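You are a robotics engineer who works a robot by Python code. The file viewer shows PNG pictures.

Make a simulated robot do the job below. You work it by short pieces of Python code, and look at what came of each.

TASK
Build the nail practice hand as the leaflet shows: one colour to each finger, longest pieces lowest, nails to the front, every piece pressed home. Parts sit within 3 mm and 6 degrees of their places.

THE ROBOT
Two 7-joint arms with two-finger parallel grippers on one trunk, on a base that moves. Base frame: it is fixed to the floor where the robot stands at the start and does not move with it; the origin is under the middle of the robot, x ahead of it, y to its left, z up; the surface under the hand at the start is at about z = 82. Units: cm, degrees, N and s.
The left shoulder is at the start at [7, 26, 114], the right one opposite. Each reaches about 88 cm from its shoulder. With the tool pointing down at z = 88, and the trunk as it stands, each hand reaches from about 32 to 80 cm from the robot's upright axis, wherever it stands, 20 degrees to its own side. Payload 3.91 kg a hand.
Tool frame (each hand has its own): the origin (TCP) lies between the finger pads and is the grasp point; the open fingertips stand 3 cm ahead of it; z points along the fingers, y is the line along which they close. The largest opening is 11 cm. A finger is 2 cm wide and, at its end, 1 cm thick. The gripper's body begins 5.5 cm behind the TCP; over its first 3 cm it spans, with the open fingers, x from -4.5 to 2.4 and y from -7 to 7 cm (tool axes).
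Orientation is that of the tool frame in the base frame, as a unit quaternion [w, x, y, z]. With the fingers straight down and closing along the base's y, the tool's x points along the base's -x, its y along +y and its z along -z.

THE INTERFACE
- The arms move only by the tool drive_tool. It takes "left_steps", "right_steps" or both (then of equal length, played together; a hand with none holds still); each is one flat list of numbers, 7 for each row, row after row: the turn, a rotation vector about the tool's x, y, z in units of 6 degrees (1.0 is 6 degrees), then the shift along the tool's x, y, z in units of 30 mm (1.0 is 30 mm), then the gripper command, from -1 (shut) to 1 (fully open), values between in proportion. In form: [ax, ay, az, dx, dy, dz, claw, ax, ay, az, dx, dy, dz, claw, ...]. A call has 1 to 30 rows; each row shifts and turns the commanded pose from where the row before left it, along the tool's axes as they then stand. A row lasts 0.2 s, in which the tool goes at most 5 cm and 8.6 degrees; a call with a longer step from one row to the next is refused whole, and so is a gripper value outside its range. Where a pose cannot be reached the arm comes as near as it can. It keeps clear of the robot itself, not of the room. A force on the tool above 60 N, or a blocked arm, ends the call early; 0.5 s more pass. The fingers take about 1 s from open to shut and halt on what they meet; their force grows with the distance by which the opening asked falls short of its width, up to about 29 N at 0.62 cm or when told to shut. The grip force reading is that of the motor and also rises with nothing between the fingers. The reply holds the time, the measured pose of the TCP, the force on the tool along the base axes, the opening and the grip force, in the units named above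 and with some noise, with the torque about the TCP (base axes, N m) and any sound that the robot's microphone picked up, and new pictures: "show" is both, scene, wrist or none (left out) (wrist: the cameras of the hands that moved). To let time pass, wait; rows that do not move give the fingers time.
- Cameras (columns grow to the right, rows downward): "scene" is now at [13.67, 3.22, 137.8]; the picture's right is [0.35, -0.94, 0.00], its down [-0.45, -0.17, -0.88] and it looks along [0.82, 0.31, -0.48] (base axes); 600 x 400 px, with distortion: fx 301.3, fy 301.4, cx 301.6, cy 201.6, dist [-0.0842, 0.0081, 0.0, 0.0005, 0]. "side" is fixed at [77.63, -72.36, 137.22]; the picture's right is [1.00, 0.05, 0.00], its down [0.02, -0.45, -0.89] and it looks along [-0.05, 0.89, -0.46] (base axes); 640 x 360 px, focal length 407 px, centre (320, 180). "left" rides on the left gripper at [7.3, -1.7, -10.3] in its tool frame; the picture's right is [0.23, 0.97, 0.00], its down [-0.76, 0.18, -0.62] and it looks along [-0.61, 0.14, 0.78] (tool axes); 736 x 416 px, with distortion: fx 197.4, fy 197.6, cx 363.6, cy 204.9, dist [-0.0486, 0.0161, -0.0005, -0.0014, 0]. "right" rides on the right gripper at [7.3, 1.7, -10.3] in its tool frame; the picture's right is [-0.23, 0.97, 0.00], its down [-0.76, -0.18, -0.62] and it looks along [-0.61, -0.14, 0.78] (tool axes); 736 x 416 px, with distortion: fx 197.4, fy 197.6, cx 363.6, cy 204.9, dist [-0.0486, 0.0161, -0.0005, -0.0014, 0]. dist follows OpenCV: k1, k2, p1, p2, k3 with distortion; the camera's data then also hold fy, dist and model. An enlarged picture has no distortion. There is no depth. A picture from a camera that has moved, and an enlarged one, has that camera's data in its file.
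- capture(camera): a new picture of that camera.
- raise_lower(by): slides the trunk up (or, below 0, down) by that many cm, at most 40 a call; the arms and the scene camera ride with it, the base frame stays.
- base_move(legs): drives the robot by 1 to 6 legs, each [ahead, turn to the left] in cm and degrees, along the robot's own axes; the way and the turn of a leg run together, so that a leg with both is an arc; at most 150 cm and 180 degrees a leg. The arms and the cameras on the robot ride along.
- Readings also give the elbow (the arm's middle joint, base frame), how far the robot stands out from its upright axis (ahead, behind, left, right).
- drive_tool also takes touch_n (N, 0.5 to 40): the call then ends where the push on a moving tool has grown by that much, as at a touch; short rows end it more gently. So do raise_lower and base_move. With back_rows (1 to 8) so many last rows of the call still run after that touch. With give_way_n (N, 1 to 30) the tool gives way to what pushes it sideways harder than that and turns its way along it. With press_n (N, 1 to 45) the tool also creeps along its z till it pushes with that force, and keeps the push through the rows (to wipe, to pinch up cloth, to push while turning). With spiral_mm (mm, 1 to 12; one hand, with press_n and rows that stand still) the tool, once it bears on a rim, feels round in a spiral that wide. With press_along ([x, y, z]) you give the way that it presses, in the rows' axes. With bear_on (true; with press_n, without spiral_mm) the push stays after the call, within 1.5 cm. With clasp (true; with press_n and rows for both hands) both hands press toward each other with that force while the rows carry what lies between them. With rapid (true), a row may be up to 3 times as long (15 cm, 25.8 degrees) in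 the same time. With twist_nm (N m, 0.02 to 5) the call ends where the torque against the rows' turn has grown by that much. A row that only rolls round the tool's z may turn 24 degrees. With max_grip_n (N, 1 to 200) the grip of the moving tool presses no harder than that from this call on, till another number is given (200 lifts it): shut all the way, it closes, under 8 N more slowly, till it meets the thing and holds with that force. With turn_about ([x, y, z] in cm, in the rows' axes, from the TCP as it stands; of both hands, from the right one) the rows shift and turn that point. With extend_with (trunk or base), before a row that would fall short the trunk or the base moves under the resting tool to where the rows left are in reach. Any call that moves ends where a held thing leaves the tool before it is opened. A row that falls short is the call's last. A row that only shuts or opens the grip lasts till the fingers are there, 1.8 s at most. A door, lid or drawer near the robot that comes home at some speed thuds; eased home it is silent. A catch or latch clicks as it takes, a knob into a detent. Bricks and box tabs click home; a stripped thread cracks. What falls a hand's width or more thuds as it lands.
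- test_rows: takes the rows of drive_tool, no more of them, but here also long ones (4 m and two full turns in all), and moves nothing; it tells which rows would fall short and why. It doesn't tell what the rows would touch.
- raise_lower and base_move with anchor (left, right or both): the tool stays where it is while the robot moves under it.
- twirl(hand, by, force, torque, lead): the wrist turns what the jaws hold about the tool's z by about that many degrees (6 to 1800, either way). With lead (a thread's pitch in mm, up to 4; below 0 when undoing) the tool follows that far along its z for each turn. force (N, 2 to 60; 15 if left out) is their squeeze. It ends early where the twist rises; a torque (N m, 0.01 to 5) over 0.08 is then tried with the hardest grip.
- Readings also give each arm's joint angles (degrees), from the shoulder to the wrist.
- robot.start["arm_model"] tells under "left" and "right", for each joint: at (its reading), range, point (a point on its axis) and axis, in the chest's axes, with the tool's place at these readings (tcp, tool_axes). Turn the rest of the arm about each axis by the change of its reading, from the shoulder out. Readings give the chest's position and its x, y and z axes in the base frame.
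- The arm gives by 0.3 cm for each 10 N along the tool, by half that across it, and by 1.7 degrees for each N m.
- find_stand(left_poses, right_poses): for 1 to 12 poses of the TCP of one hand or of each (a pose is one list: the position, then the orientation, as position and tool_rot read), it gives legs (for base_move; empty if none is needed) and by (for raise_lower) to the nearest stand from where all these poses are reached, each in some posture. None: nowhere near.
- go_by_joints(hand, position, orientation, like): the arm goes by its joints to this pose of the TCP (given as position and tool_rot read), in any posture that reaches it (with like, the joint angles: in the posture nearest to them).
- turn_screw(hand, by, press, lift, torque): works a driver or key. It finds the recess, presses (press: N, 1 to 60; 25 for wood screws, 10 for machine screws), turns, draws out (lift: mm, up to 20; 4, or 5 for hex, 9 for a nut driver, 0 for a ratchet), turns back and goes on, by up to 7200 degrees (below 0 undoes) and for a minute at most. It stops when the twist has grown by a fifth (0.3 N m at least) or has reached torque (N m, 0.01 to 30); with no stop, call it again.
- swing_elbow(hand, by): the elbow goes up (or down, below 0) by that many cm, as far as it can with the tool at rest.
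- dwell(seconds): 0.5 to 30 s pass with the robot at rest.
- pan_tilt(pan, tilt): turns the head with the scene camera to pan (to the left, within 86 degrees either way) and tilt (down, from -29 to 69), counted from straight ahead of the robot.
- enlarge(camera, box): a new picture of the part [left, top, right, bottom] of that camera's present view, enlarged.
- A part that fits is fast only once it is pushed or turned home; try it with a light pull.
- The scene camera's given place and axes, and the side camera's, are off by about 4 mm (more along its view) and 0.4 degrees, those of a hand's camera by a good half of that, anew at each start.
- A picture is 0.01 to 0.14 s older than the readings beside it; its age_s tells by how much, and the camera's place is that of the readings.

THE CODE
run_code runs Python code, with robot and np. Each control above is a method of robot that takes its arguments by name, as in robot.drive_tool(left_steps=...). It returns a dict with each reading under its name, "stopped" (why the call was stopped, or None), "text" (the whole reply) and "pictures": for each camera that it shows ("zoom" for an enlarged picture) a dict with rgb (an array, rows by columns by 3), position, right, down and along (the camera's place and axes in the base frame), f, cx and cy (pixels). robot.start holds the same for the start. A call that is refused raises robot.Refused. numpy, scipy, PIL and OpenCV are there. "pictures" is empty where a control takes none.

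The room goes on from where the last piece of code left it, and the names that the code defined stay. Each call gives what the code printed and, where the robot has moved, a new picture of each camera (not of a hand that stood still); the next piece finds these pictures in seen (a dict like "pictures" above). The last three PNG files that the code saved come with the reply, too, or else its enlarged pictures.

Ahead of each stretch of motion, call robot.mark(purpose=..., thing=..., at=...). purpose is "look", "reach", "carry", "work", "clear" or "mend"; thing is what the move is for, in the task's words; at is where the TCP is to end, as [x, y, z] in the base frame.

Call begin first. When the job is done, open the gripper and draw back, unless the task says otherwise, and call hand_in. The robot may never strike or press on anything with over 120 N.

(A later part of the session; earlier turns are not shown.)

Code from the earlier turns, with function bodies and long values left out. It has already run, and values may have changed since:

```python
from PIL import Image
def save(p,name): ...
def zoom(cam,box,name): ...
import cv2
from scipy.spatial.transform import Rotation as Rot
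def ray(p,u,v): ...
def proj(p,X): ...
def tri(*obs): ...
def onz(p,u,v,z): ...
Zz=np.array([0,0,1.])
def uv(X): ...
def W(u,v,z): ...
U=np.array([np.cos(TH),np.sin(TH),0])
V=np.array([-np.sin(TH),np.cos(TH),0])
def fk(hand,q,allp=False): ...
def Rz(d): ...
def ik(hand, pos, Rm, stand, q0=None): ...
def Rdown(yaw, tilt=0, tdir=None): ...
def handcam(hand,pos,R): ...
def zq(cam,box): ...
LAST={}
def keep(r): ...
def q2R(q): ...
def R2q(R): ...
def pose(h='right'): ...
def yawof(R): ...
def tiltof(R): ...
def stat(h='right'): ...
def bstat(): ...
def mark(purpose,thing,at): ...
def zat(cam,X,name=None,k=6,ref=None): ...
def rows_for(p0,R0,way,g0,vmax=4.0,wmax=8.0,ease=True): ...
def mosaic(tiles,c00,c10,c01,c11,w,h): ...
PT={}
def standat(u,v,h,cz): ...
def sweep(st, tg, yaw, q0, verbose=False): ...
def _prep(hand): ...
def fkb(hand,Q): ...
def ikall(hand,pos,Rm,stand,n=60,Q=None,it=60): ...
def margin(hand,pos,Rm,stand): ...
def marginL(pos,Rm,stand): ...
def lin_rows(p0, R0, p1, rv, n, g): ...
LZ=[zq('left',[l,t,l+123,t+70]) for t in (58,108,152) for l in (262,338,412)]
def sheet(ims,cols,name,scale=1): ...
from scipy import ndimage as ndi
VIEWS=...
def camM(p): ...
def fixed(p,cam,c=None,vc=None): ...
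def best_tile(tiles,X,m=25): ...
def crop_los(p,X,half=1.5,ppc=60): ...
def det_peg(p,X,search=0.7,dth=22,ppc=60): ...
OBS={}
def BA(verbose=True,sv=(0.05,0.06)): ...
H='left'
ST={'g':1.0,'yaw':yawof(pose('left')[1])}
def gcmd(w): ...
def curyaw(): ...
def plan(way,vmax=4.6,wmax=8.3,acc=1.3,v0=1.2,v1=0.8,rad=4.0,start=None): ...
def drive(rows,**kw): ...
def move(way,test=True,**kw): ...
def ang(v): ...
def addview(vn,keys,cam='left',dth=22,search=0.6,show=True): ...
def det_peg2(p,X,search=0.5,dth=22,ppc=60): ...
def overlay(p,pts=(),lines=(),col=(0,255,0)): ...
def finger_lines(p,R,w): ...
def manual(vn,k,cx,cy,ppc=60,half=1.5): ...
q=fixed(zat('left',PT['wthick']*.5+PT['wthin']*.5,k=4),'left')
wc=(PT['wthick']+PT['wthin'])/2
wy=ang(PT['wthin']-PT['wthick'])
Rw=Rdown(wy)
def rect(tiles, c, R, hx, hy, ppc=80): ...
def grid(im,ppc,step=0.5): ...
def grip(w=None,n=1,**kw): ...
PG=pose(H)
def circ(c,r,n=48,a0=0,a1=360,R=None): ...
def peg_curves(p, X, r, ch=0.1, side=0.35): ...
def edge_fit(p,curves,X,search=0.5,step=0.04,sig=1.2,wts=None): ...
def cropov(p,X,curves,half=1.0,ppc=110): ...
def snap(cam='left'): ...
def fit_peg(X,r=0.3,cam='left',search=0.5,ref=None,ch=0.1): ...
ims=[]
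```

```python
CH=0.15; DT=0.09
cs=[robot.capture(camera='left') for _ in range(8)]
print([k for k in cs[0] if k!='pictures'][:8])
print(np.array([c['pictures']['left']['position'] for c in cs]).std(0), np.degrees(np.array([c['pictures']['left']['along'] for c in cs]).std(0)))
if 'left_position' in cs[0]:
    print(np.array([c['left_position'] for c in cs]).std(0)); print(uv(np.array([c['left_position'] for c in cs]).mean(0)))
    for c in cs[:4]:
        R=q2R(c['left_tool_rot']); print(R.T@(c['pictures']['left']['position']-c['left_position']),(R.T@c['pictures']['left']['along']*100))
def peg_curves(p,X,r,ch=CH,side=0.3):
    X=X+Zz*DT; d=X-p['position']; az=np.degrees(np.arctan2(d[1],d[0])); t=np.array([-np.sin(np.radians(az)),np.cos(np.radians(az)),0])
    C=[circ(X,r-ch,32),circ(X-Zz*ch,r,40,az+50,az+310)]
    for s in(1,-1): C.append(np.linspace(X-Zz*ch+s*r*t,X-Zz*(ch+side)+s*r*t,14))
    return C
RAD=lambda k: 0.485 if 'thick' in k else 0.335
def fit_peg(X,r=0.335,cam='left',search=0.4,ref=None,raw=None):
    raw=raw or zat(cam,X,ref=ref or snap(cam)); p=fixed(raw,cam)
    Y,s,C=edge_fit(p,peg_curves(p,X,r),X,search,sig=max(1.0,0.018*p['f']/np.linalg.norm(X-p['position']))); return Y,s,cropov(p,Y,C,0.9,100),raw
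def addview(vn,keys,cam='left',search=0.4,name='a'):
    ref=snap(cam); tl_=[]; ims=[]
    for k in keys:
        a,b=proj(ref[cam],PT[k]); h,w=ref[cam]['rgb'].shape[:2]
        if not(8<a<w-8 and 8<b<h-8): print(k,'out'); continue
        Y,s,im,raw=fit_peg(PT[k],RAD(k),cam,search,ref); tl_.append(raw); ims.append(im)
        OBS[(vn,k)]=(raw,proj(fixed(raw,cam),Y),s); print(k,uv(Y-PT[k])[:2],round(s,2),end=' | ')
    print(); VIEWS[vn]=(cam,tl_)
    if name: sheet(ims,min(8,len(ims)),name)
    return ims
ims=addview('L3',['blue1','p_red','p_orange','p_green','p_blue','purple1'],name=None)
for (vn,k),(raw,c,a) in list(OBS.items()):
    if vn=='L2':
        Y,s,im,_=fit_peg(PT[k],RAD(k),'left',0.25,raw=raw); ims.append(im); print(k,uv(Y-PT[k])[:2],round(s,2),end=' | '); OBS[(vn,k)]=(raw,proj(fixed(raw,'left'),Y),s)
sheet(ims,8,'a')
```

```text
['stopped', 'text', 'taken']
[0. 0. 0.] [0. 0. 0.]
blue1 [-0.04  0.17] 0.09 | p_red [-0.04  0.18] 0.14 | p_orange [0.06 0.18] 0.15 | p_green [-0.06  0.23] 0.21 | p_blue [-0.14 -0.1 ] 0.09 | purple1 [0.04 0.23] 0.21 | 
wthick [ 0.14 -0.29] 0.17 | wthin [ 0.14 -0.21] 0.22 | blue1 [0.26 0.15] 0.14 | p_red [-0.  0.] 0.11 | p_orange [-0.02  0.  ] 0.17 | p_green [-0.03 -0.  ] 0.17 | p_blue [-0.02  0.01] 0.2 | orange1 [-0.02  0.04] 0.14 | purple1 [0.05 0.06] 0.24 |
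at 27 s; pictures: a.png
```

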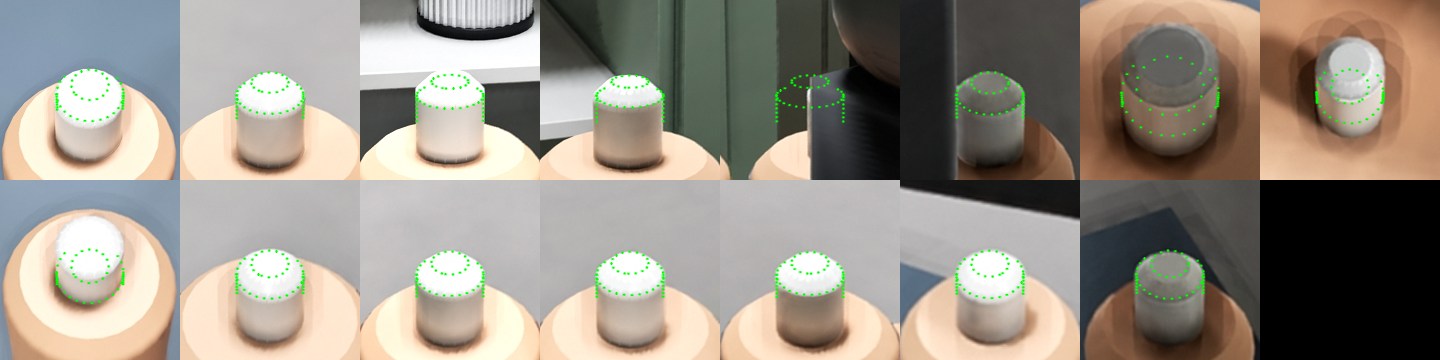

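```python
print(cs[0]['text'], cs[0]['taken'])
for vn,tp,yw in (('L1',W(82.6,-23.43,109.93),-11.7),('L2',W(77.39,-18.14,93.63),-77.7),('L3',PG[0],-77.7)):
    p=VIEWS[vn][1][0]; R=Rdown(yw); print(vn,uv(p['position']),R.T@(p['position']-tp),(R.T@camM(p)).T.ravel()*100)
print(seen['left']['position'],VIEWS['L3'][1][0]['position'],LAST['left_position'],LAST['left_tool_rot'])
for q,t in (([121.5,37.5,-134.5,86.0,-67.7,25.9,1.1],W(82.6,-23.43,109.93)),([99.4,47.2,-123.4,100.8,-62.7,1.4,-56.9],W(77.39,-18.14,93.63)),([92.1,44.9,-123.7,95.6,-57.8,-1.5,-59.0],PG[0])):
    a,R=fk('left',q); A=np.array(LAST['chest axes']); print(uv(np.array(LAST['chest position'])+A.T@a-t),uv(np.array(LAST['chest position'])+A@a-t))
print(LAST['chest axes'],LAST['chest position'],LAST['robot x, y, heading'])
```

```text
taken 
L1 [ 90.17 -23.29 120.35] [  7.38  -1.68 -10.42] [ 22.61  97.41  -0.15 -76.29  17.61 -62.2  -60.56  14.18  78.3 ]
L2 [ 80.71 -25.03 103.9 ] [  7.44  -1.78 -10.27] [ 22.59  97.42  -0.08 -76.31  17.64 -62.17 -60.55  14.1   78.33]
L3 [ 80.5  -25.22  98.46] [  7.24  -1.81 -10.34] [ 22.73  97.38  -0.07 -76.07  17.71 -62.44 -60.8   14.25  78.11]
[84.26  4.13 98.46] [84.26  4.13 98.46] [78.84, 9.26, 88.12] [-0.001, 0.877, -0.481, 0.0]
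[-0.05  0.05  0.06] [-21.82  84.38   0.07]
[-0.12  0.03 -0.09] [-22.92  75.09  -0.08]
[-0.1   0.09 -0.02] [-22.43  75.24  -0.01]
[[0.781, -0.6246, -0.0001], [0.6246, 0.781, 0.0], [0.0001, 0.0, 1.0]] [15.99, 11.39, 127.95] [15.97, 11.56, -38.9]
at 27 s; pictures: none, as the robot has not moved
```

```python
def peg_curves(p,X,r,hp=0.7,body=None):
    X=X+Zz*DT; d=X-p['position']; az=np.degrees(np.arctan2(d[1],d[0])); t=np.array([-np.sin(np.radians(az)),np.cos(np.radians(az)),0])
    el=np.degrees(np.arctan2(-d[2],np.hypot(d[0],d[1])))
    C=[circ(X-Zz*CH,r,30,az+90,az+270)]                      # near chamfer edge
    C.append(circ(X-Zz*CH,r,30,az-90,az+90) if el>45 else circ(X,r-CH,20,az-55,az+55))   # far outline
    C.append(circ(X,r-CH,16,az+100,az+260))
    for s in(1,-1): C.append(np.linspace(X-Zz*CH+s*r*t,X-Zz*hp+s*r*t,12))
    C.append(circ(X-Zz*hp,r,24,az+100,az+260))
    return C
def edge_fit(p,curves,X,search=0.5,step=0.03,sig=1.2,wts=None,dz=(0,)):
    im=np.sqrt(p['rgb'].astype(np.float32)+5)*sig
    gx=np.stack([ndi.gaussian_filter(im[...,i],sig,order=(0,1)) for i in range(3)],-1); gy=np.stack([ndi.gaussian_filter(im[...,i],sig,order=(1,0)) for i in range(3)],-1)
    P3=np.concatenate(curves); Tn=np.concatenate([np.gradient(proj(p,c),axis=0) for c in curves]); Tn/=np.linalg.norm(Tn,axis=1)[:,None]+1e-9; N=np.c_[-Tn[:,1],Tn[:,0]]
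    w=np.concatenate([np.full(len(c),1. if wts is None else wts[i]) for i,c in enumerate(curves)])
    def score(O):
        Y=P3[None]+O[:,None]-p['position']; zc=Y@p['along']; a=((Y@p['right'])/zc*p['f']+p['cx']).astype(np.float32); b=((Y@p['down'])/zc*p['f']+p['cy']).astype(np.float32)
        Gx=cv2.remap(gx,a,b,cv2.INTER_LINEAR); Gy=cv2.remap(gy,a,b,cv2.INTER_LINEAR)
        gn=np.linalg.norm(Gx*N[None,:,0,None]+Gy*N[None,:,1,None],axis=-1); gt=np.linalg.norm(Gx*Tn[None,:,0,None]+Gy*Tn[None,:,1,None],axis=-1)
        h=lambda g: g/(g+0.35)
        return ((h(gn)-h(gt))*w).sum(1)/w.sum()
    o=np.zeros(3)
    for sr,st in((search,step),(step*1.5,step/6)):
        g=np.arange(-sr,sr+1e-9,st); O=o+np.stack(np.meshgrid(g,g,[0]),-1).reshape(-1,3); s=score(O); o=O[s.argmax()]
    return X+o,float(s.max()),[c+o for c in curves]
HP=lambda k: 1.1 if ('thick' in k or 'thin' in k) else 0.75
def fit_peg(X,r=0.335,hp=0.75,cam='left',search=0.4,ref=None,raw=None):
    raw=raw or zat(cam,X,ref=ref or snap(cam)); p=fixed(raw,cam)
    Y,s,C=edge_fit(p,peg_curves(p,X,r,hp),X,search,sig=max(1.0,0.02*p['f']/np.linalg.norm(X-p['position']))); return Y,s,cropov(p,Y,C,0.9,100),raw
OBS.pop(('L3','p_blue')); OBS.pop(('L3','purple1'))
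ims=[]
for (vn,k),(raw,c,a) in list(OBS.items()):
    if vn in('L2','L3'):
        Y,s,im,_=fit_peg(PT[k],RAD(k),HP(k),'left',0.4,raw=raw); ims.append(im); print(vn,k,uv(Y-PT[k])[:2],round(s,2),end=' | '); OBS[(vn,k)]=(raw,proj(fixed(raw,'left'),Y),s)
for k in('wthick','wthin'):
    Y,s,im,raw=fit_peg(PT[k],RAD(k),HP(k)); ims.append(im); print('held',k,uv(Y-PT[k]),s)
sheet(ims,8,'a')
```

```text
L2 wthick [ 0.01 -0.  ] 0.44 | L2 wthin [0.03 0.01] 0.43 | L2 blue1 [0.02 0.01] 0.39 | L2 p_red [0. 0.] 0.38 | L2 p_orange [-0.02  0.  ] 0.42 | L2 p_green [-0.01 -0.01] 0.43 | L2 p_blue [-0.02  0.01] 0.41 | L2 orange1 [ 0.01 -0.01] 0.34 | L2 purple1 [0.02 0.01] 0.36 | L3 blue1 [0.01 0.18] 0.42 | L3 p_red [-0.03  0.19] 0.42 | L3 p_orange [0.09 0.17] 0.34 | L3 p_green [-0.05  0.21] 0.42 | held wthick [-0.21  0.13  0.  ] 0.4239670194130253
held wthin [-0.2   0.14  0.  ] 0.42759495204327985
at 27 s; pictures: a.png
```

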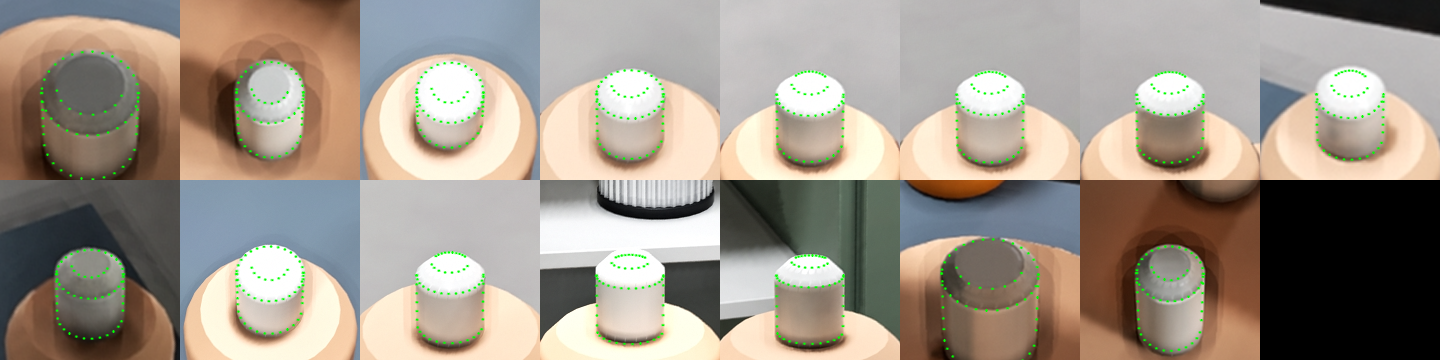

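```python
def Rfrom(yaw,tu,tv):
    z=np.radians(tu)*U+np.radians(tv)*V; return Rot.from_rotvec(np.cross(-Zz,z)).as_matrix()@Rdown(yaw)
TCPV={'L1':(W(82.6,-23.43,109.93),Rfrom(-11.7,0,0)),'L2':(W(77.39,-18.14,93.63),Rfrom(-77.7,0.08,-0.09)),'L3':PG}
M0=np.mean([TCPV[v][1].T@camM(VIEWS[v][1][0]) for v in TCPV],0); u_,_,vt=np.linalg.svd(M0); M0=u_@vt; m0=np.array([7.33,-1.72,-10.33])
def retool(raw,tp):
    q=dict(raw); M=tp[1]@M0; q.update(position=tp[0]+tp[1]@m0,right=M[:,0],down=M[:,1],along=M[:,2],stated=raw.get('stated',(raw['position'],camM(raw))),tcp=tp); return q
import copy
OBS_stated=dict(OBS); PT_s=copy.deepcopy(PT)
print('stated'); BA(1,sv=(0.1,0.08))
for (vn,k),(raw,c,a) in list(OBS.items()):
    if vn in TCPV: OBS[(vn,k)]=(retool(raw,TCPV[vn]),c,a)
print('tcp'); BA(2,sv=(0.1,0.08))
```

```text
stated
scene [ 0.03 -0.3   0.14  0.18  0.05  0.02] sd [0.2  0.23 0.19 0.14 0.13 0.1 ]
side [-0.25  0.17 -0.06  0.25 -0.05 -0.23] sd [0.2  0.22 0.24 0.11 0.11 0.13]
left [ 0.06 -0.08 -0.38  0.21 -0.    0.07] sd [0.1  0.15 0.16 0.13 0.12 0.13]
right [ 0.14 -0.1   0.22  0.06  0.07 -0.2 ] sd [0.15 0.17 0.24 0.17 0.17 0.16]
D [-0. -0. -0.  0. -0.  0.] rms 0.011 max 0.028
L1 [ 0.    0.04 -0.01  0.02  0.    0.01] rms 0.009 max 0.016
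L2 [-0.04  0.06  0.   -0.02  0.01 -0.03] rms 0.011 max 0.016
L3 [ 0.02 -0.1   0.02 -0.01 -0.    0.01] rms 0.016 max 0.026
R0 [-0.    0.02 -0.    0.    0.    0.01] rms 0.028 max 0.029
R1 [ 0.02 -0.01 -0.01  0.   -0.01  0.01] rms 0.007 max 0.011
S0 [ 0.01  0.02  0.02 -0.01 -0.   -0.01] rms 0.008 max 0.016
S1 [-0.01 -0.01 -0.   -0.01  0.01 -0.  ] rms 0.029 max 0.029
S2 [ 0.01 -0.02 -0.    0.02 -0.02  0.  ] rms 0.005 max 0.01
tcp
scene [ 0.01 -0.3   0.13  0.18  0.06  0.02] sd [0.2  0.23 0.19 0.14 0.13 0.1 ]
side [-0.31  0.13 -0.03  0.25 -0.04 -0.21] sd [0.2  0.22 0.24 0.11 0.11 0.13]
left [ 0.04 -0.05 -0.4   0.22 -0.01  0.09] sd [0.1  0.15 0.16 0.13 0.12 0.13]
right [ 0.14 -0.09  0.24  0.06  0.08 -0.15] sd [0.15 0.17 0.24 0.17 0.17 0.15]
D [-0. -0. -0.  0. -0.  0.] rms 0.011 max 0.028
L1 [ 0.03  0.02  0.04  0.02 -0.01  0.02] rms 0.009 max 0.016
L2 [ 0.01 -0.02 -0.07 -0.02 -0.   -0.03] rms 0.012 max 0.018
L3 [-0.02  0.01  0.05  0.    0.01  0.01] rms 0.017 max 0.028
R0 [-0.01  0.01 -0.02 -0.01  0.01  0.01] rms 0.028 max 0.028
R1 [-0.   -0.01 -0.01  0.    0.    0.01] rms 0.007 max 0.012
S0 [ 0.01  0.02  0.02 -0.01 -0.   -0.01] rms 0.008 max 0.017
S1 [-0.01 -0.01 -0.   -0.01  0.01  0.  ] rms 0.028 max 0.029
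S2 [ 0.01 -0.02 -0.01  0.02 -0.01  0.  ] rms 0.005 max 0.011
blue1 [ 73.83 -29.14  88.02] [0.09 0.1  0.2 ]
blue2 [66.13 -8.39 86.64] [0.09 0.09 0.2 ]
bthick [94.39 40.78 84.68] [0.14 0.14 0.26]
bthin [94.72 43.02 84.7 ] [0.14 0.15 0.26]
green1 [ 80.66 -47.52  88.32] [0.11 0.13 0.2 ]
green2 [ 76.92 -40.6   86.81] [0.1  0.11 0.2 ]
orange1 [ 73.3  -10.58  87.93] [0.09 0.09 0.2 ]
orange2 [ 66.23 -43.08  86.52] [0.11 0.12 0.2 ]
p_blue [ 66.86 -19.21  93.23] [0.09 0.09 0.19]
p_green [ 66.93 -21.5   93.63] [0.09 0.1  0.19]
p_orange [ 66.99 -23.74  93.22] [0.09 0.1  0.19]
p_purple [ 66.8  -17.01  92.53] [0.09 0.09 0.19]
p_red [ 67.08 -26.74  89.84] [0.09 0.1  0.19]
purple1 [ 87.   -10.68  87.24] [0.09 0.09 0.21]
purple2 [ 80.91 -27.67  86.13] [0.09 0.1  0.2 ]
red1 [ 83.96 -40.97  87.42] [0.1  0.11 0.2 ]
wthick [ 77.06 -17.17  88.85] [0.09 0.09 0.2 ]
wthin [ 77.55 -19.41  88.84] [0.09 0.09 0.2 ]
at 27 s; pictures: none, as the robot has not moved
```

```python
_zq0=zq
def zq(cam,box):
    p=_zq0(cam,box)
    return retool(p,pose('left')) if cam=='left' else p
def snap(cam='left'):
    p=robot.capture(camera=cam)['pictures'][cam]
    return {cam:retool(p,pose('left')) if cam=='left' else p}
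def intool(X): p,R=pose(H); return R.T@(X-p)
def world(x): p,R=pose(H); return p+R@np.array(x,float)
HELD={}
for k in('wthick','wthin'):
    Y,s,im,raw=fit_peg(PT[k]-Zz*0.05,RAD(k),HP(k)); HELD[k]=intool(Y); print(k,HELD[k],s)
for k in ('wthick','wthin'): PT['tray_'+k]=PT[k].copy()
bc=(PT['bthick']+PT['bthin'])/2; by=ang(PT['bthin']-PT['bthick']); xb=Rdown(by)[:,0]; print(by)
p,R=pose(H)
stop1=np.r_[(bc-5*xb)[:2],93.0]
mark('carry','wrist piece',np.r_[bc[:2],88.6])
way=[(p+Zz*8.5,wy+6,None),(W(82,10,98),0,None),(stop1,by,None)]
rows,g,y=plan(way); print(len(rows)//7,robot.test_rows(left_steps=rows[:210])['text'])
```

```text
wthick [-1.32  0.05 -0.68] 0.4172747676580262
wthin [ 0.95  0.04 -0.67] 0.4226583335870577
81.5605939734422
22 every row is in reach
at 27 s; pictures: scene, side, 139_zoom.png, 141_zoom.png
```

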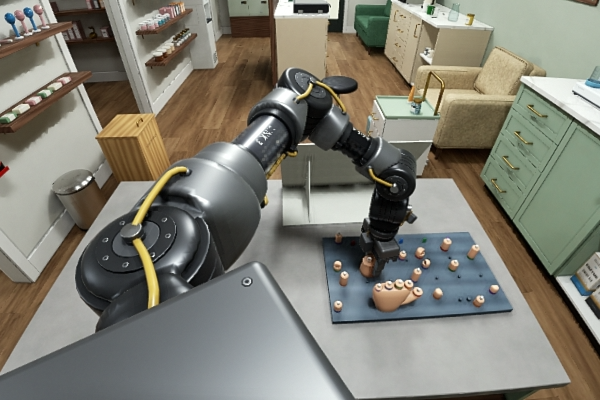

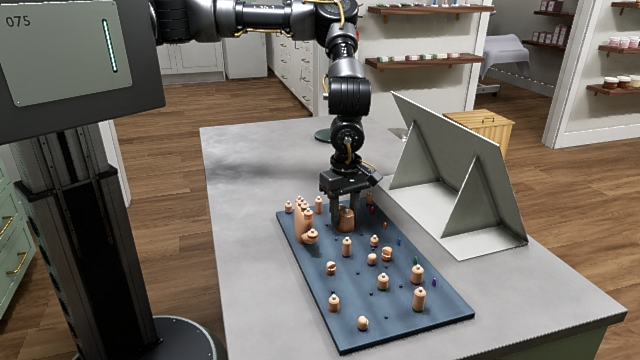

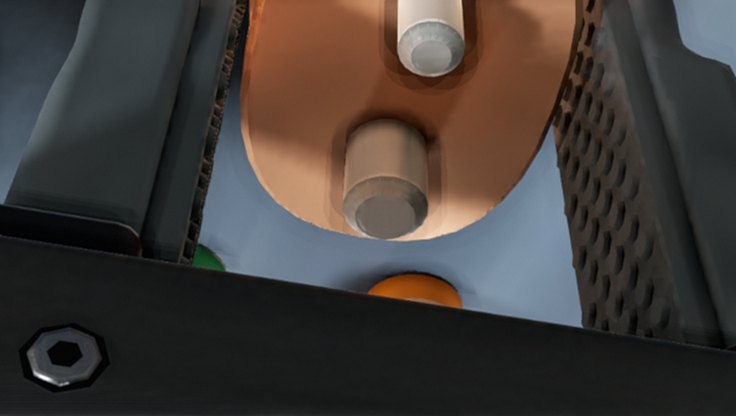

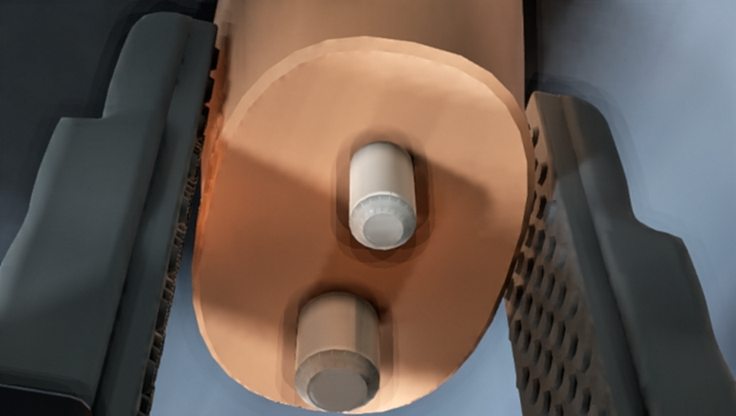

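```python
move(way)
ims=addview('L4',['bthick','bthin'],name=None)
for k in('wthick','wthin'):
    Y,s,im,raw=fit_peg(world(HELD[k]),RAD(k),HP(k)); print(k,intool(Y),round(s,2)); ims.append(im)
sheet(ims,8,'a')
```

```text
>> ["left joints allow a turn about the tool's z of: [250.0, -160.0]"]
22 rows; err [-0.01 -0.12 -0.01] t=31.8 left uvz=[93.82 36.83 92.99] yaw=81.6 tilt=[-0.2  -0.12] F=[-0.82  0.09  0.3 ] w=3.99 gf=28.2 q=[72.8, 107.8, -104.2, 71.6, -62.2, 14.3, 17.3] stop=None
Traceback (most recent call last):
  File "code34", line 2, in <module>
    ims=addview('L4',['bthick','bthin'],name=None)
  File "code29", line 23, in addview
    Y,s,im,raw=fit_peg(PT[k],RAD(k),cam,search,ref); tl_.append(raw); ims.append(im)
               ~~~~~~~^^^^^^^^^^^^^^^^^^^^^^^^^^^^^
  File "code31", line 27, in fit_peg
    raw=raw or zat(cam,X,ref=ref or snap(cam)); p=fixed(raw,cam)
                                    ~~~~^^^^^
  File "code33", line 6, in snap
    p=robot.capture(camera=cam)['pictures'][cam]
      ~~~~~~~~~~~~~^^^^^^^^^^^^
Refused: no such camera
at 32 s; pictures: scene, left, side
```

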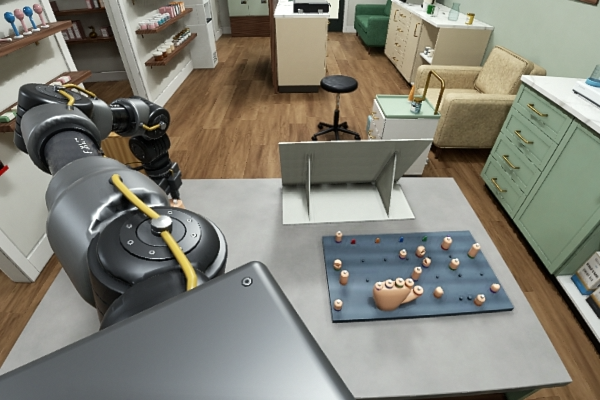

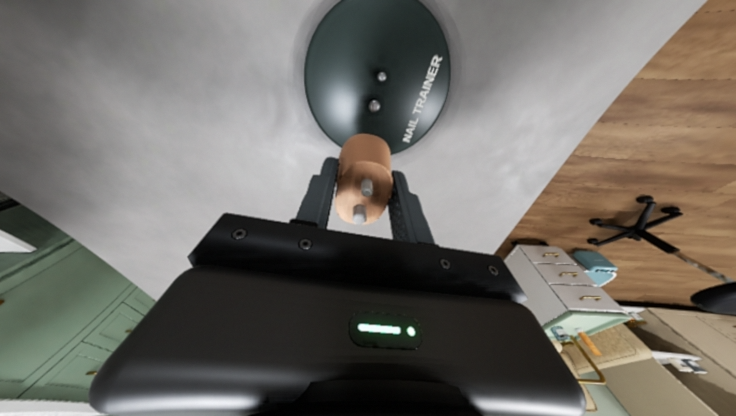

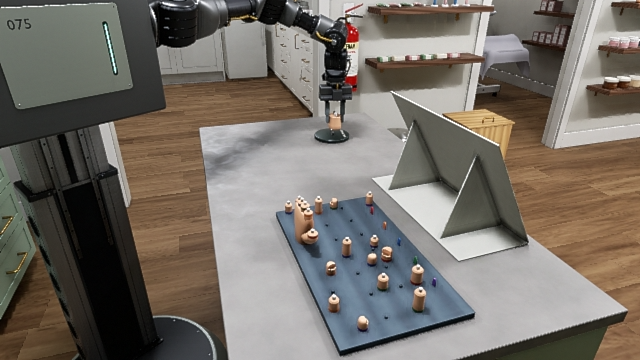

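```python
def addview(vn,keys,cam='left',search=0.4,name='a'):
    ref=snap(cam); tl_=[]; ims=[]
    for k in keys:
        a,b=proj(ref[cam],PT[k]); h,w=ref[cam]['rgb'].shape[:2]
        if not(8<a<w-8 and 8<b<h-8): print(k,'out'); continue
        Y,s,im,raw=fit_peg(PT[k],RAD(k),HP(k),cam,search,ref); tl_.append(raw); ims.append(im)
        OBS[(vn,k)]=(raw,proj(fixed(raw,cam),Y),s); MEAS[k]=Y; print(k,uv(Y-PT[k])[:2],round(s,2),end=' | ')
    print(); VIEWS[vn]=(cam,tl_)
    if name: sheet(ims,min(8,len(ims)),name)
    return ims
MEAS={}
ims=addview('L4',['bthick','bthin'],name=None)
for k in('wthick','wthin'):
    Y,s,im,raw=fit_peg(world(HELD[k]),RAD(k),HP(k)); print(k,intool(Y),round(s,2)); ims.append(im)
sheet(ims,8,'a')
print(ang(MEAS['bthin']-MEAS['bthick']),np.linalg.norm(MEAS['bthin']-MEAS['bthick']))
sheet([zat('side',bc+Zz*3,ref=snap('side')),zat('right',bc+Zz*3,ref=snap('right'))],2,'b')
```

```text
bthick [0.12 0.05] 0.44 | bthin [0.16 0.08] 0.52 | 
wthick [-1.35  0.06 -0.68] 0.31
wthin [ 0.96  0.03 -0.67] 0.45
80.8682388583739 2.295139606353498
at 32 s; pictures: a.png, b.png
```

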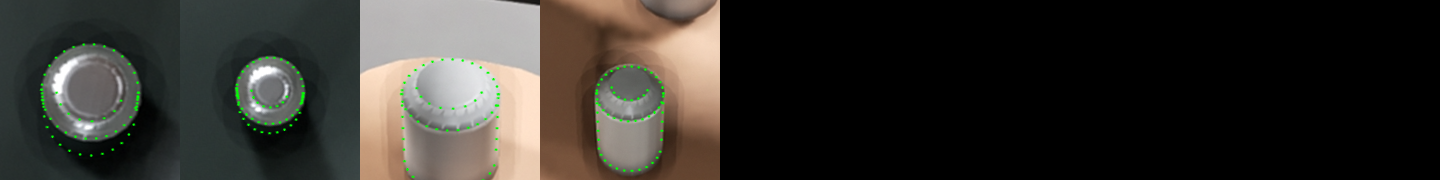

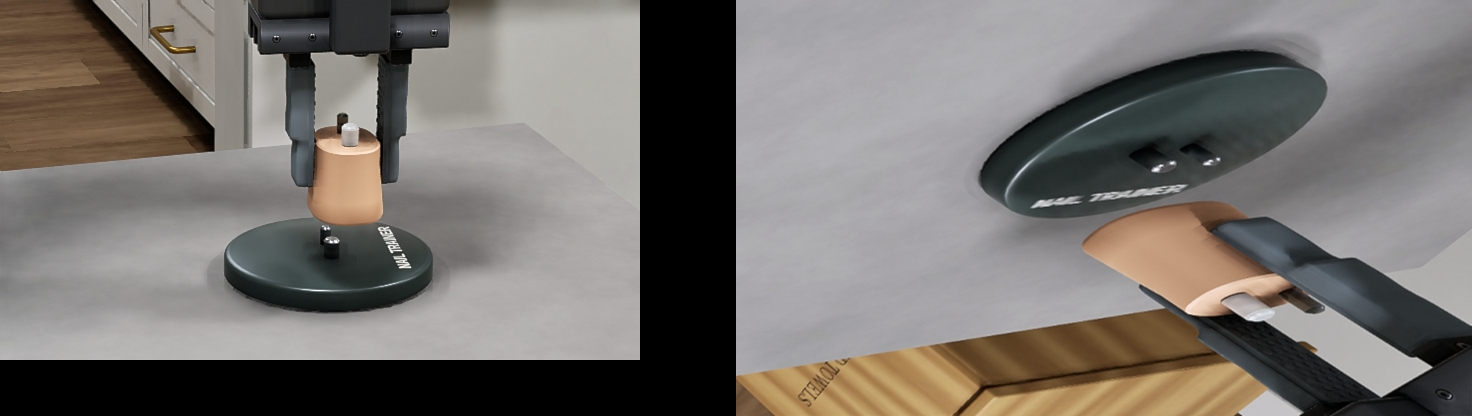

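```python
bm=(MEAS['bthick']+MEAS['bthin'])/2; hm=(HELD['wthick']+HELD['wthin'])/2; hm[0]-=0.01
yw=80.6; Rt=Rdown(yw); tg=np.r_[(bm-Rt@hm)[:2],90.2]
move([(tg+Zz*1.6,yw,None),(tg,yw,None)],test=False,v1=0.5,rad=2)
def side_check(X,curves,name='a'):
    ims=[overlay(fixed(zat(c,X,ref=snap(c)),c),lines=curves) for c in('side','right')]; sheet(ims,2,name)
for k in('wthick','wthin'): print(k,uv(world(HELD[k])-MEAS['b'+k[1:]]))
sheet([zat('side',bc+Zz*3,ref=snap('side')),zat('right',bc+Zz*3,ref=snap('right'))],2,'b')
```

```text
>> ["left joints allow a turn about the tool's z of: [250.0, -190.0]"]
4 rows; err [-0.01  0.25  0.05] t=32.9 left uvz=[94.68 42.42 90.25] yaw=80.7 tilt=[0.34 0.33] F=[ 0.18 -0.39 -1.4 ] w=3.99 gf=28.6 q=[73.2, 104.8, -117.4, 60.1, -51.9, 23.6, 12.1] stop=None
wthick [-0.    0.27  6.23]
wthin [-0.01  0.25  6.23]
at 33 s; pictures: scene, left, side, b.png
```

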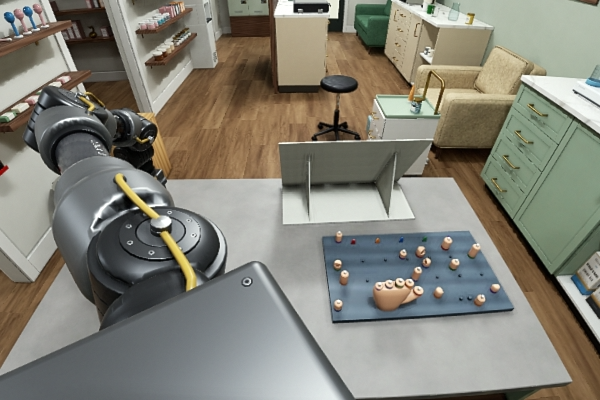

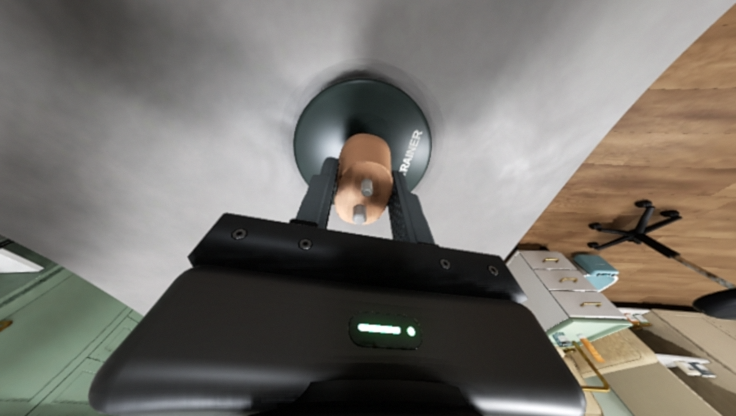

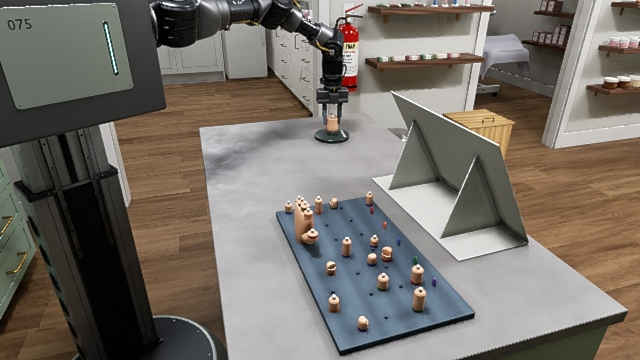

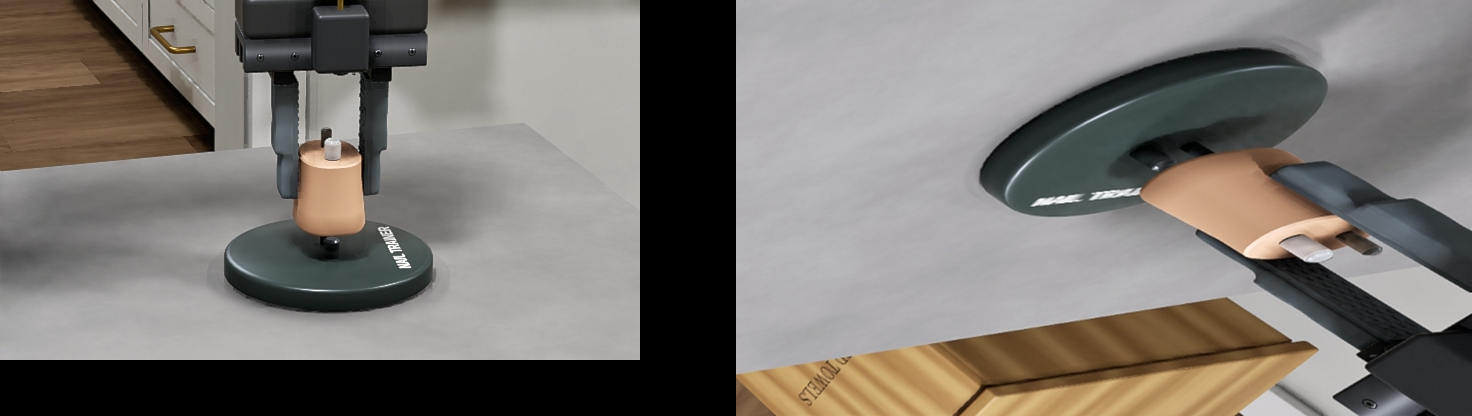

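```python
def lateral(cam,X,r,hp,raw=None,search=0.5):
    Y,s,im,raw=fit_peg(X,r,hp,cam,search,raw=raw); p=fixed(raw,cam); d=X-p['position']; t=np.cross(Zz,d); t/=np.linalg.norm(t)
    dn=np.cross(d/np.linalg.norm(d),t); return t,float((Y-X)@t),float((Y-X)@dn),s,im
ims=[]; A=[];b=[]
for cam in('side','right'):
    raw=zat(cam,bc+Zz*3,ref=snap(cam)); o={}
    for k,X in(('bthick',MEAS['bthick']),('wthick',world(HELD['wthick'])),('wthin',world(HELD['wthin']))):
        t,l,dn,s,im=lateral(cam,X,RAD(k),1.1,raw,0.7); ims.append(im); o[k]=l; print(cam,k,uv(t),round(l,2),round(dn,2),round(s,2))
    A.append(uv(t)[:2]); b.append((o['wthick']+o['wthin'])/2-o['bthick'])
print('extra offset',np.linalg.solve(np.array(A),np.array(b)))
sheet(ims,6,'a')
```

```text
side bthick [-0.94  0.33  0.  ] 0.11 -0.03 0.27
side wthick [-0.95  0.33  0.  ] 0.1 -0.05 0.34
side wthin [-0.95  0.32  0.  ] 0.16 0.01 0.2
right bthick [-0.69  0.72  0.  ] 0.18 -0.29 0.23
right wthick [-0.69  0.72  0.  ] 0.08 -0.18 0.34
right wthin [-0.7   0.71  0.  ] 0.09 -0.16 0.29
extra offset [-0.11 -0.23]
at 33 s; pictures: a.png
```

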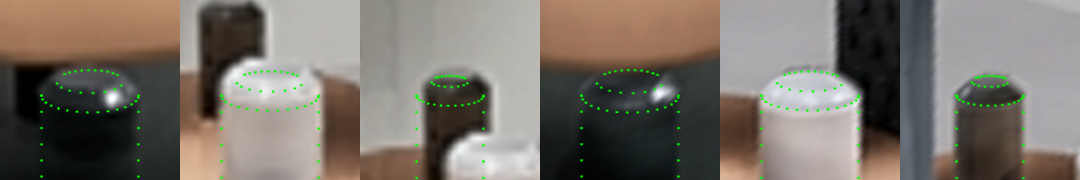

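```python
def rel(dw,n,R=None,g=None,drot=(0,0,0)):
    R=pose(H)[1] if R is None else R
    return [float(x) for x in (list(R.T@np.array(drot,float)/6/n)+list(R.T@np.array(dw)/3/n)+[ST['g'] if g is None else g])]*n
mark('work','wrist piece',np.r_[tg[:2],88.5])
rows=rel(W(0.02,-0.14,-0.3),1)+rel(-Zz*1.5,5)
r=drive(rows,touch_n=6); stat(H); print(LAST['left_wrist_torque'])
```

```text
>> ["left joints allow a turn about the tool's z of: [220.0, -190.0]"]
t=34.6 left uvz=[94.66 42.14 88.49] yaw=80.7 tilt=[0.34 0.33] F=[-1.31 -0.37  0.4 ] w=3.99 gf=28.2 q=[75.3, 102.9, -124.1, 59.2, -47.1, 25.1, 14.9] stop=None
[0.02, 0.02, -0.02]
at 35 s; pictures: scene, left, side
```

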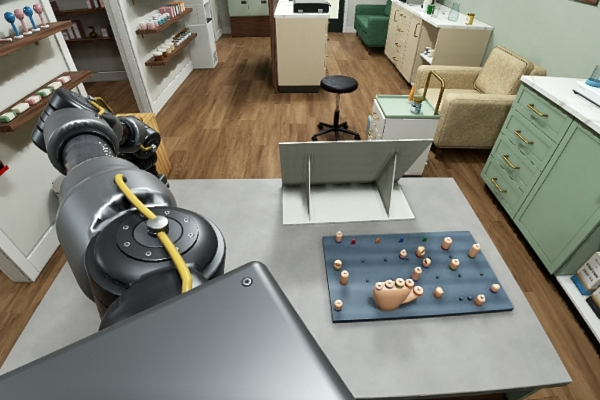

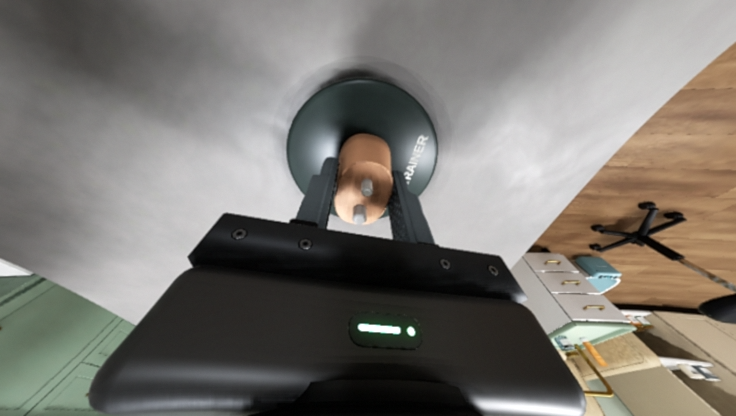

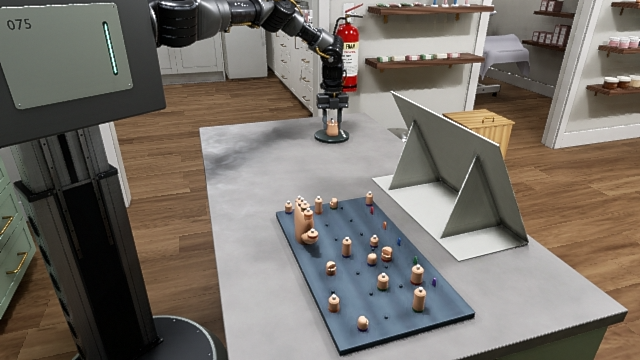

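```python
r=drive([0,0,0,0,0,0,-1]*6,press_n=20); stat(H); print(LAST['left_wrist_torque'])
ims=[]
for k in('wthick','wthin'):
    Y,s,im,raw=fit_peg(world(HELD[k]),RAD(k),HP(k)); print(k,intool(Y),uv(Y),round(s,2)); ims.append(im)
sheet([zat('side',bc+Zz*3,ref=snap('side')),zat('right',bc+Zz*3,ref=snap('right'))],2,'b')
```

```text
>> ["left joints allow a turn about the tool's z of: [220.0, -190.0]", 'heard: snap']
t=36.0 left uvz=[94.6  42.33 88.38] yaw=80.7 tilt=[0.4  0.23] F=[ 3.69  1.63 16.9 ] w=3.99 gf=29.0 q=[75.5, 102.3, -125.7, 58.3, -45.9, 26.2, 15.4] stop=None
[-0.02, 0.32, -0.02]
wthick [-1.32  0.07 -0.68] [94.45 41.01 89.05] 0.31
wthin [ 0.98  0.05 -0.67] [94.81 43.29 89.05] 0.49
at 36 s; pictures: scene, side, b.png
```

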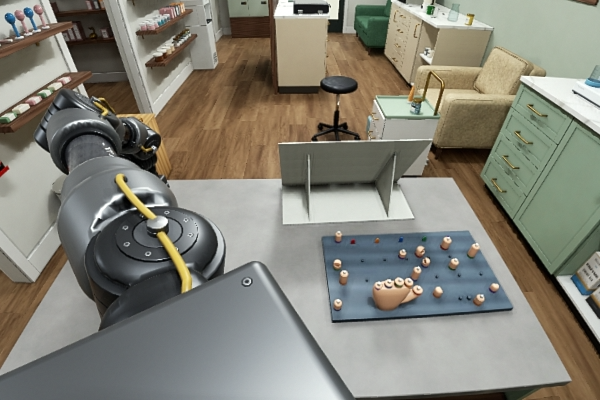

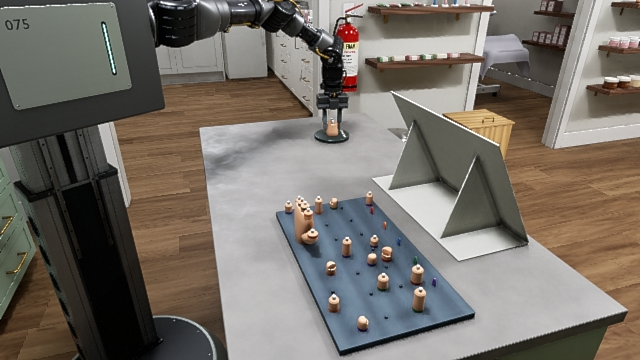

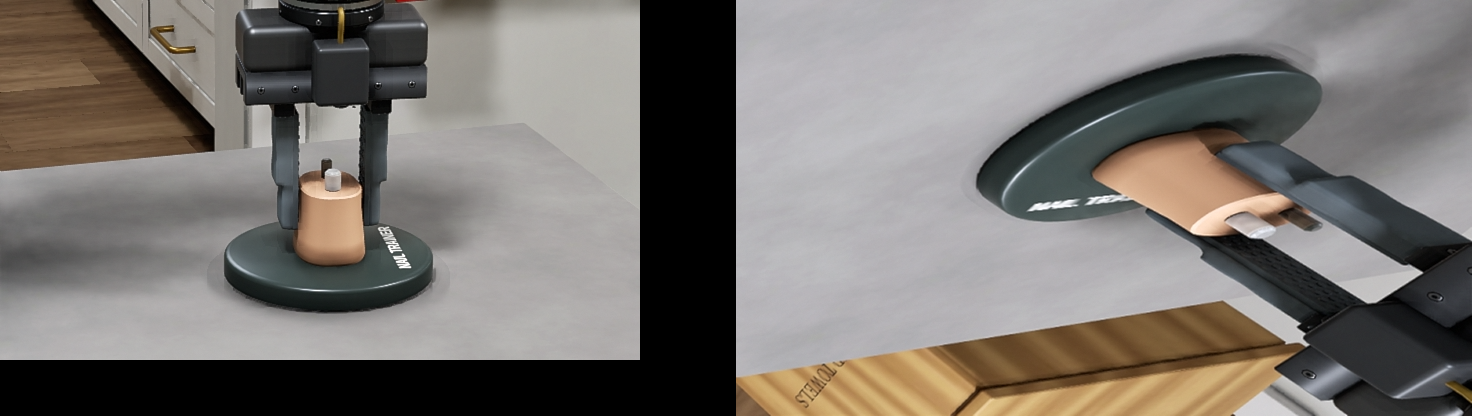

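```python
def drive(rows,**kw):
    kw.setdefault('show','none')
    r=keep(robot.drive_tool(left_steps=rows,**kw)); ST['g']=rows[-1]
    extra=[l for l in r['text'].split('\n') if not l.startswith(('clock','left_','right_','trunk','robot x','stands','chest','head','left joints allow'))]
    if extra: print('  >>',extra)
    return r
def release(w,thing,up=4.0):
    p=pose(H)[0]; mark('clear',thing,p+Zz*up)
    drive([0,0,0,0,0,0,gcmd(w)]); stat(H)
def tiny(): Image.fromarray(np.zeros((2,2,3),np.uint8)).save('t.png')
PT['wthick']=W(94.48,40.92,89.05); PT['wthin']=W(94.84,43.2,89.05)
for (vn,k) in list(OBS):
    if k in('wthick','wthin'): OBS[(vn,'tray_'+k)]=OBS.pop((vn,k))
KN=['p_purple','p_blue','p_green','p_orange']
pc=np.mean([PT[k] for k in KN],0); py=ang(PT['p_purple']-PT['p_red']); print(uv(pc),py)
release(6.0,'wrist piece')
p,R=pose(H)
mark('reach','palm',np.r_[pc[:2],91])
move([(p+Zz*7,None,None),(W(80,10,101),None,None),(np.r_[pc[:2],101.5],py,None),(np.r_[pc[:2],98],py,None)],rad=5)
addview('L5',KN+['p_red','blue2','orange1','blue1','orange2'])
```

```text
[ 66.9  -20.36  93.15] 91.64617145827813
t=37.9 left uvz=[94.59 42.31 88.36] yaw=80.7 tilt=[0.24 0.27] F=[-0.01 -1.49  0.  ] w=6.01 gf=0.1 q=[75.0, 102.9, -124.2, 59.2, -46.7, 25.5, 15.1] stop=None
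Traceback (most recent call last):
  File "code40", line 19, in <module>
    move([(p+Zz*7,None,None),(W(80,10,101),None,None),(np.r_[pc[:2],101.5],py,None),(np.r_[pc[:2],98],py,None)],rad=5)
    ~~~~^^^^^^^^^^^^^^^^^^^^^^^^^^^^^^^^^^^^^^^^^^^^^^^^^^^^^^^^^^^^^^^^^^^^^^^^^^^^^^^^^^^^^^^^^^^^^^^^^^^^^^^^^^^^^^
  File "code24", line 46, in move
    if 'every row is in reach' not in t: raise RuntimeError(t)
                                         ^^^^^^^^^^^^^^^^^^^^^
RuntimeError: left hand would fall short: row 19 (row 19: joint 1, 2 at its end (1 is at the shoulder); short by 0.4 cm and 0.0 degrees; another posture of the arm reaches the last pose; with extend_with the robot looks for a place from which the rows are in reach)
at 38 s; pictures: scene, left, side
```

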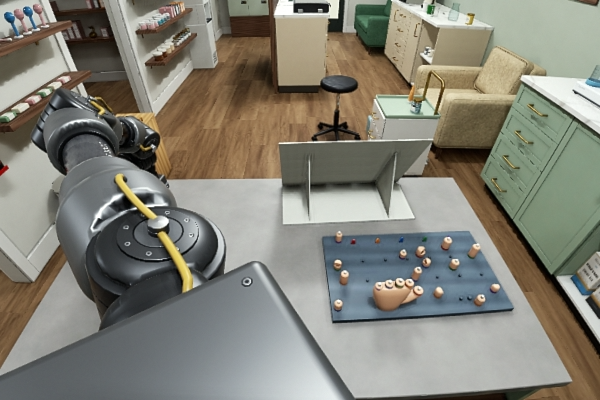

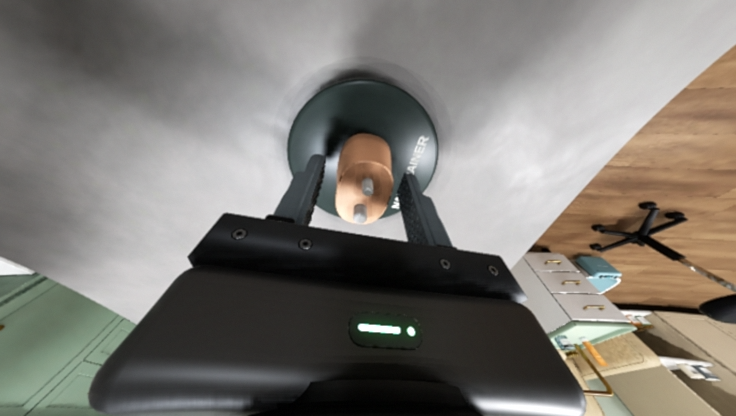

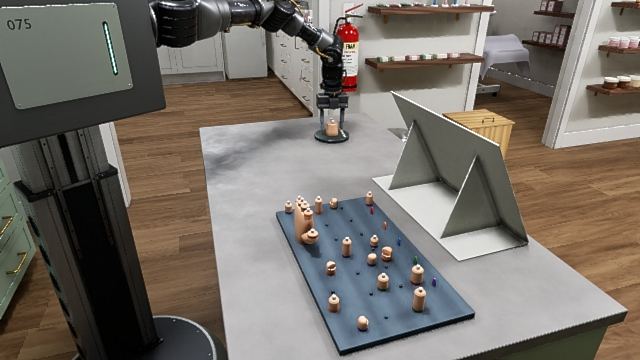

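```python
def tst(way,**pk):
    rows,g,y=plan(way,**pk); t=robot.test_rows(left_steps=rows[:210])['text']; return len(rows)//7,t[:170]
p,R=pose(H)
for mids in ([W(84,8,101),W(76,-14,101)],[W(87,12,100),W(80,-14,100)],[W(80,10,98)],[W(84,5,98),W(76,-16,99)]):
  for zt in (101.5,99.5):
    way=[(p+Zz*7,None,None)]+[(m,None,None) for m in mids]+[(np.r_[pc[:2],zt],py,None),(np.r_[pc[:2],97.8],py,None)]
    print([uv(m) for m in mids],zt,tst(way,rad=8))
tiny()
```

```text
[array([ 84.,   8., 101.]), array([ 76., -14., 101.])] 101.5 (20, 'left hand would fall short: row 20 (row 20: joint 1, 2 at its end (1 is at the shoulder); short by 0.7 cm and 0.0 degrees; another posture of the arm reaches the last pos')
[array([ 84.,   8., 101.]), array([ 76., -14., 101.])] 99.5 (20, 'left hand would fall short: row 20 (row 20: joint 1, 2 at its end (1 is at the shoulder); short by 0.7 cm and 0.0 degrees; another posture of the arm reaches the last pos')
[array([ 87.,  12., 100.]), array([ 80., -14., 100.])] 101.5 (20, 'left hand would fall short: row 20 (row 20: joint 1, 2 at its end (1 is at the shoulder); short by 0.7 cm and 0.0 degrees; another posture of the arm reaches the last pos')
[array([ 87.,  12., 100.]), array([ 80., -14., 100.])] 99.5 (20, 'left hand would fall short: row 20 (row 20: joint 1, 2 at its end (1 is at the shoulder); short by 0.6 cm and 0.0 degrees; another posture of the arm reaches the last pos')
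[array([80., 10., 98.])] 101.5 (19, 'left hand would fall short: row 19 (row 19: joint 1, 2 at its end (1 is at the shoulder); short by 0.5 cm and 0.0 degrees; another posture of the arm reaches the last pos')
[array([80., 10., 98.])] 99.5 (19, 'every row is in reach')
[array([84.,  5., 98.]), array([ 76., -16.,  99.])] 101.5 (20, 'every row is in reach')
[array([84.,  5., 98.]), array([ 76., -16.,  99.])] 99.5 (20, 'every row is in reach')
at 38 s; pictures: scene, side
```

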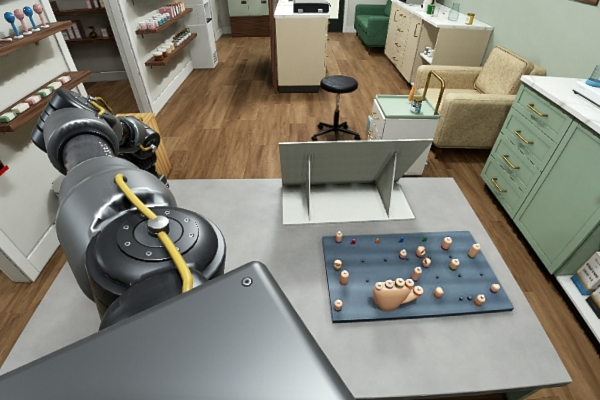

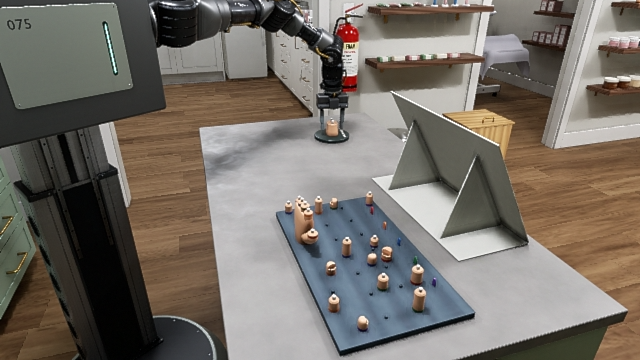

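```python
def probe(way,far=None,**pk):
    rows,g,y=plan(way,**pk); far=W(70,-41,92) if far is None else far
    Rl=Rdown(y); extra=[0,0,0]+[float(a) for a in Rl.T@(far-way[-1][0])/3]+[g]
    t=robot.test_rows(left_steps=rows[:203]+extra)['text']; return len(rows)//7,t[:130]
for zm in (94,96,98,100):
  for um in (74,80,86):
    way=[(p+Zz*6,None,None),(W(um+3,22,zm),None,None),(W(um-3,0,zm+0.5),None,None),(np.r_[pc[:2],99.5],py,None),(np.r_[pc[:2],97.8],py,None)]
    print(zm,um,probe(way,rad=8))
tiny()
```

```text
94 74 (19, 'every row is in reach')
94 80 (19, 'every row is in reach')
94 86 (19, 'every row is in reach')
96 74 (19, 'every row is in reach')
96 80 (19, 'every row is in reach')
96 86 (19, 'every row is in reach')
98 74 (19, 'left hand would fall short: row 19, 20 (row 19: joint 1, 2 at its end (1 is at the shoulder); short by 0.5 cm and 0.0 degrees; ano')
98 80 (19, 'every row is in reach')
98 86 (19, 'every row is in reach')
100 74 (19, 'left hand would fall short: row 19, 20 (row 19: joint 1, 2 at its end (1 is at the shoulder); short by 0.5 cm and 0.0 degrees; ano')
100 80 (19, 'left hand would fall short: row 19, 20 (row 19: joint 1, 2 at its end (1 is at the shoulder); short by 0.5 cm and 0.0 degrees; ano')
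100 86 (19, 'left hand would fall short: row 19, 20 (row 19: joint 1, 2 at its end (1 is at the shoulder); short by 0.5 cm and 0.0 degrees; ano')
at 38 s; pictures: scene, side
```

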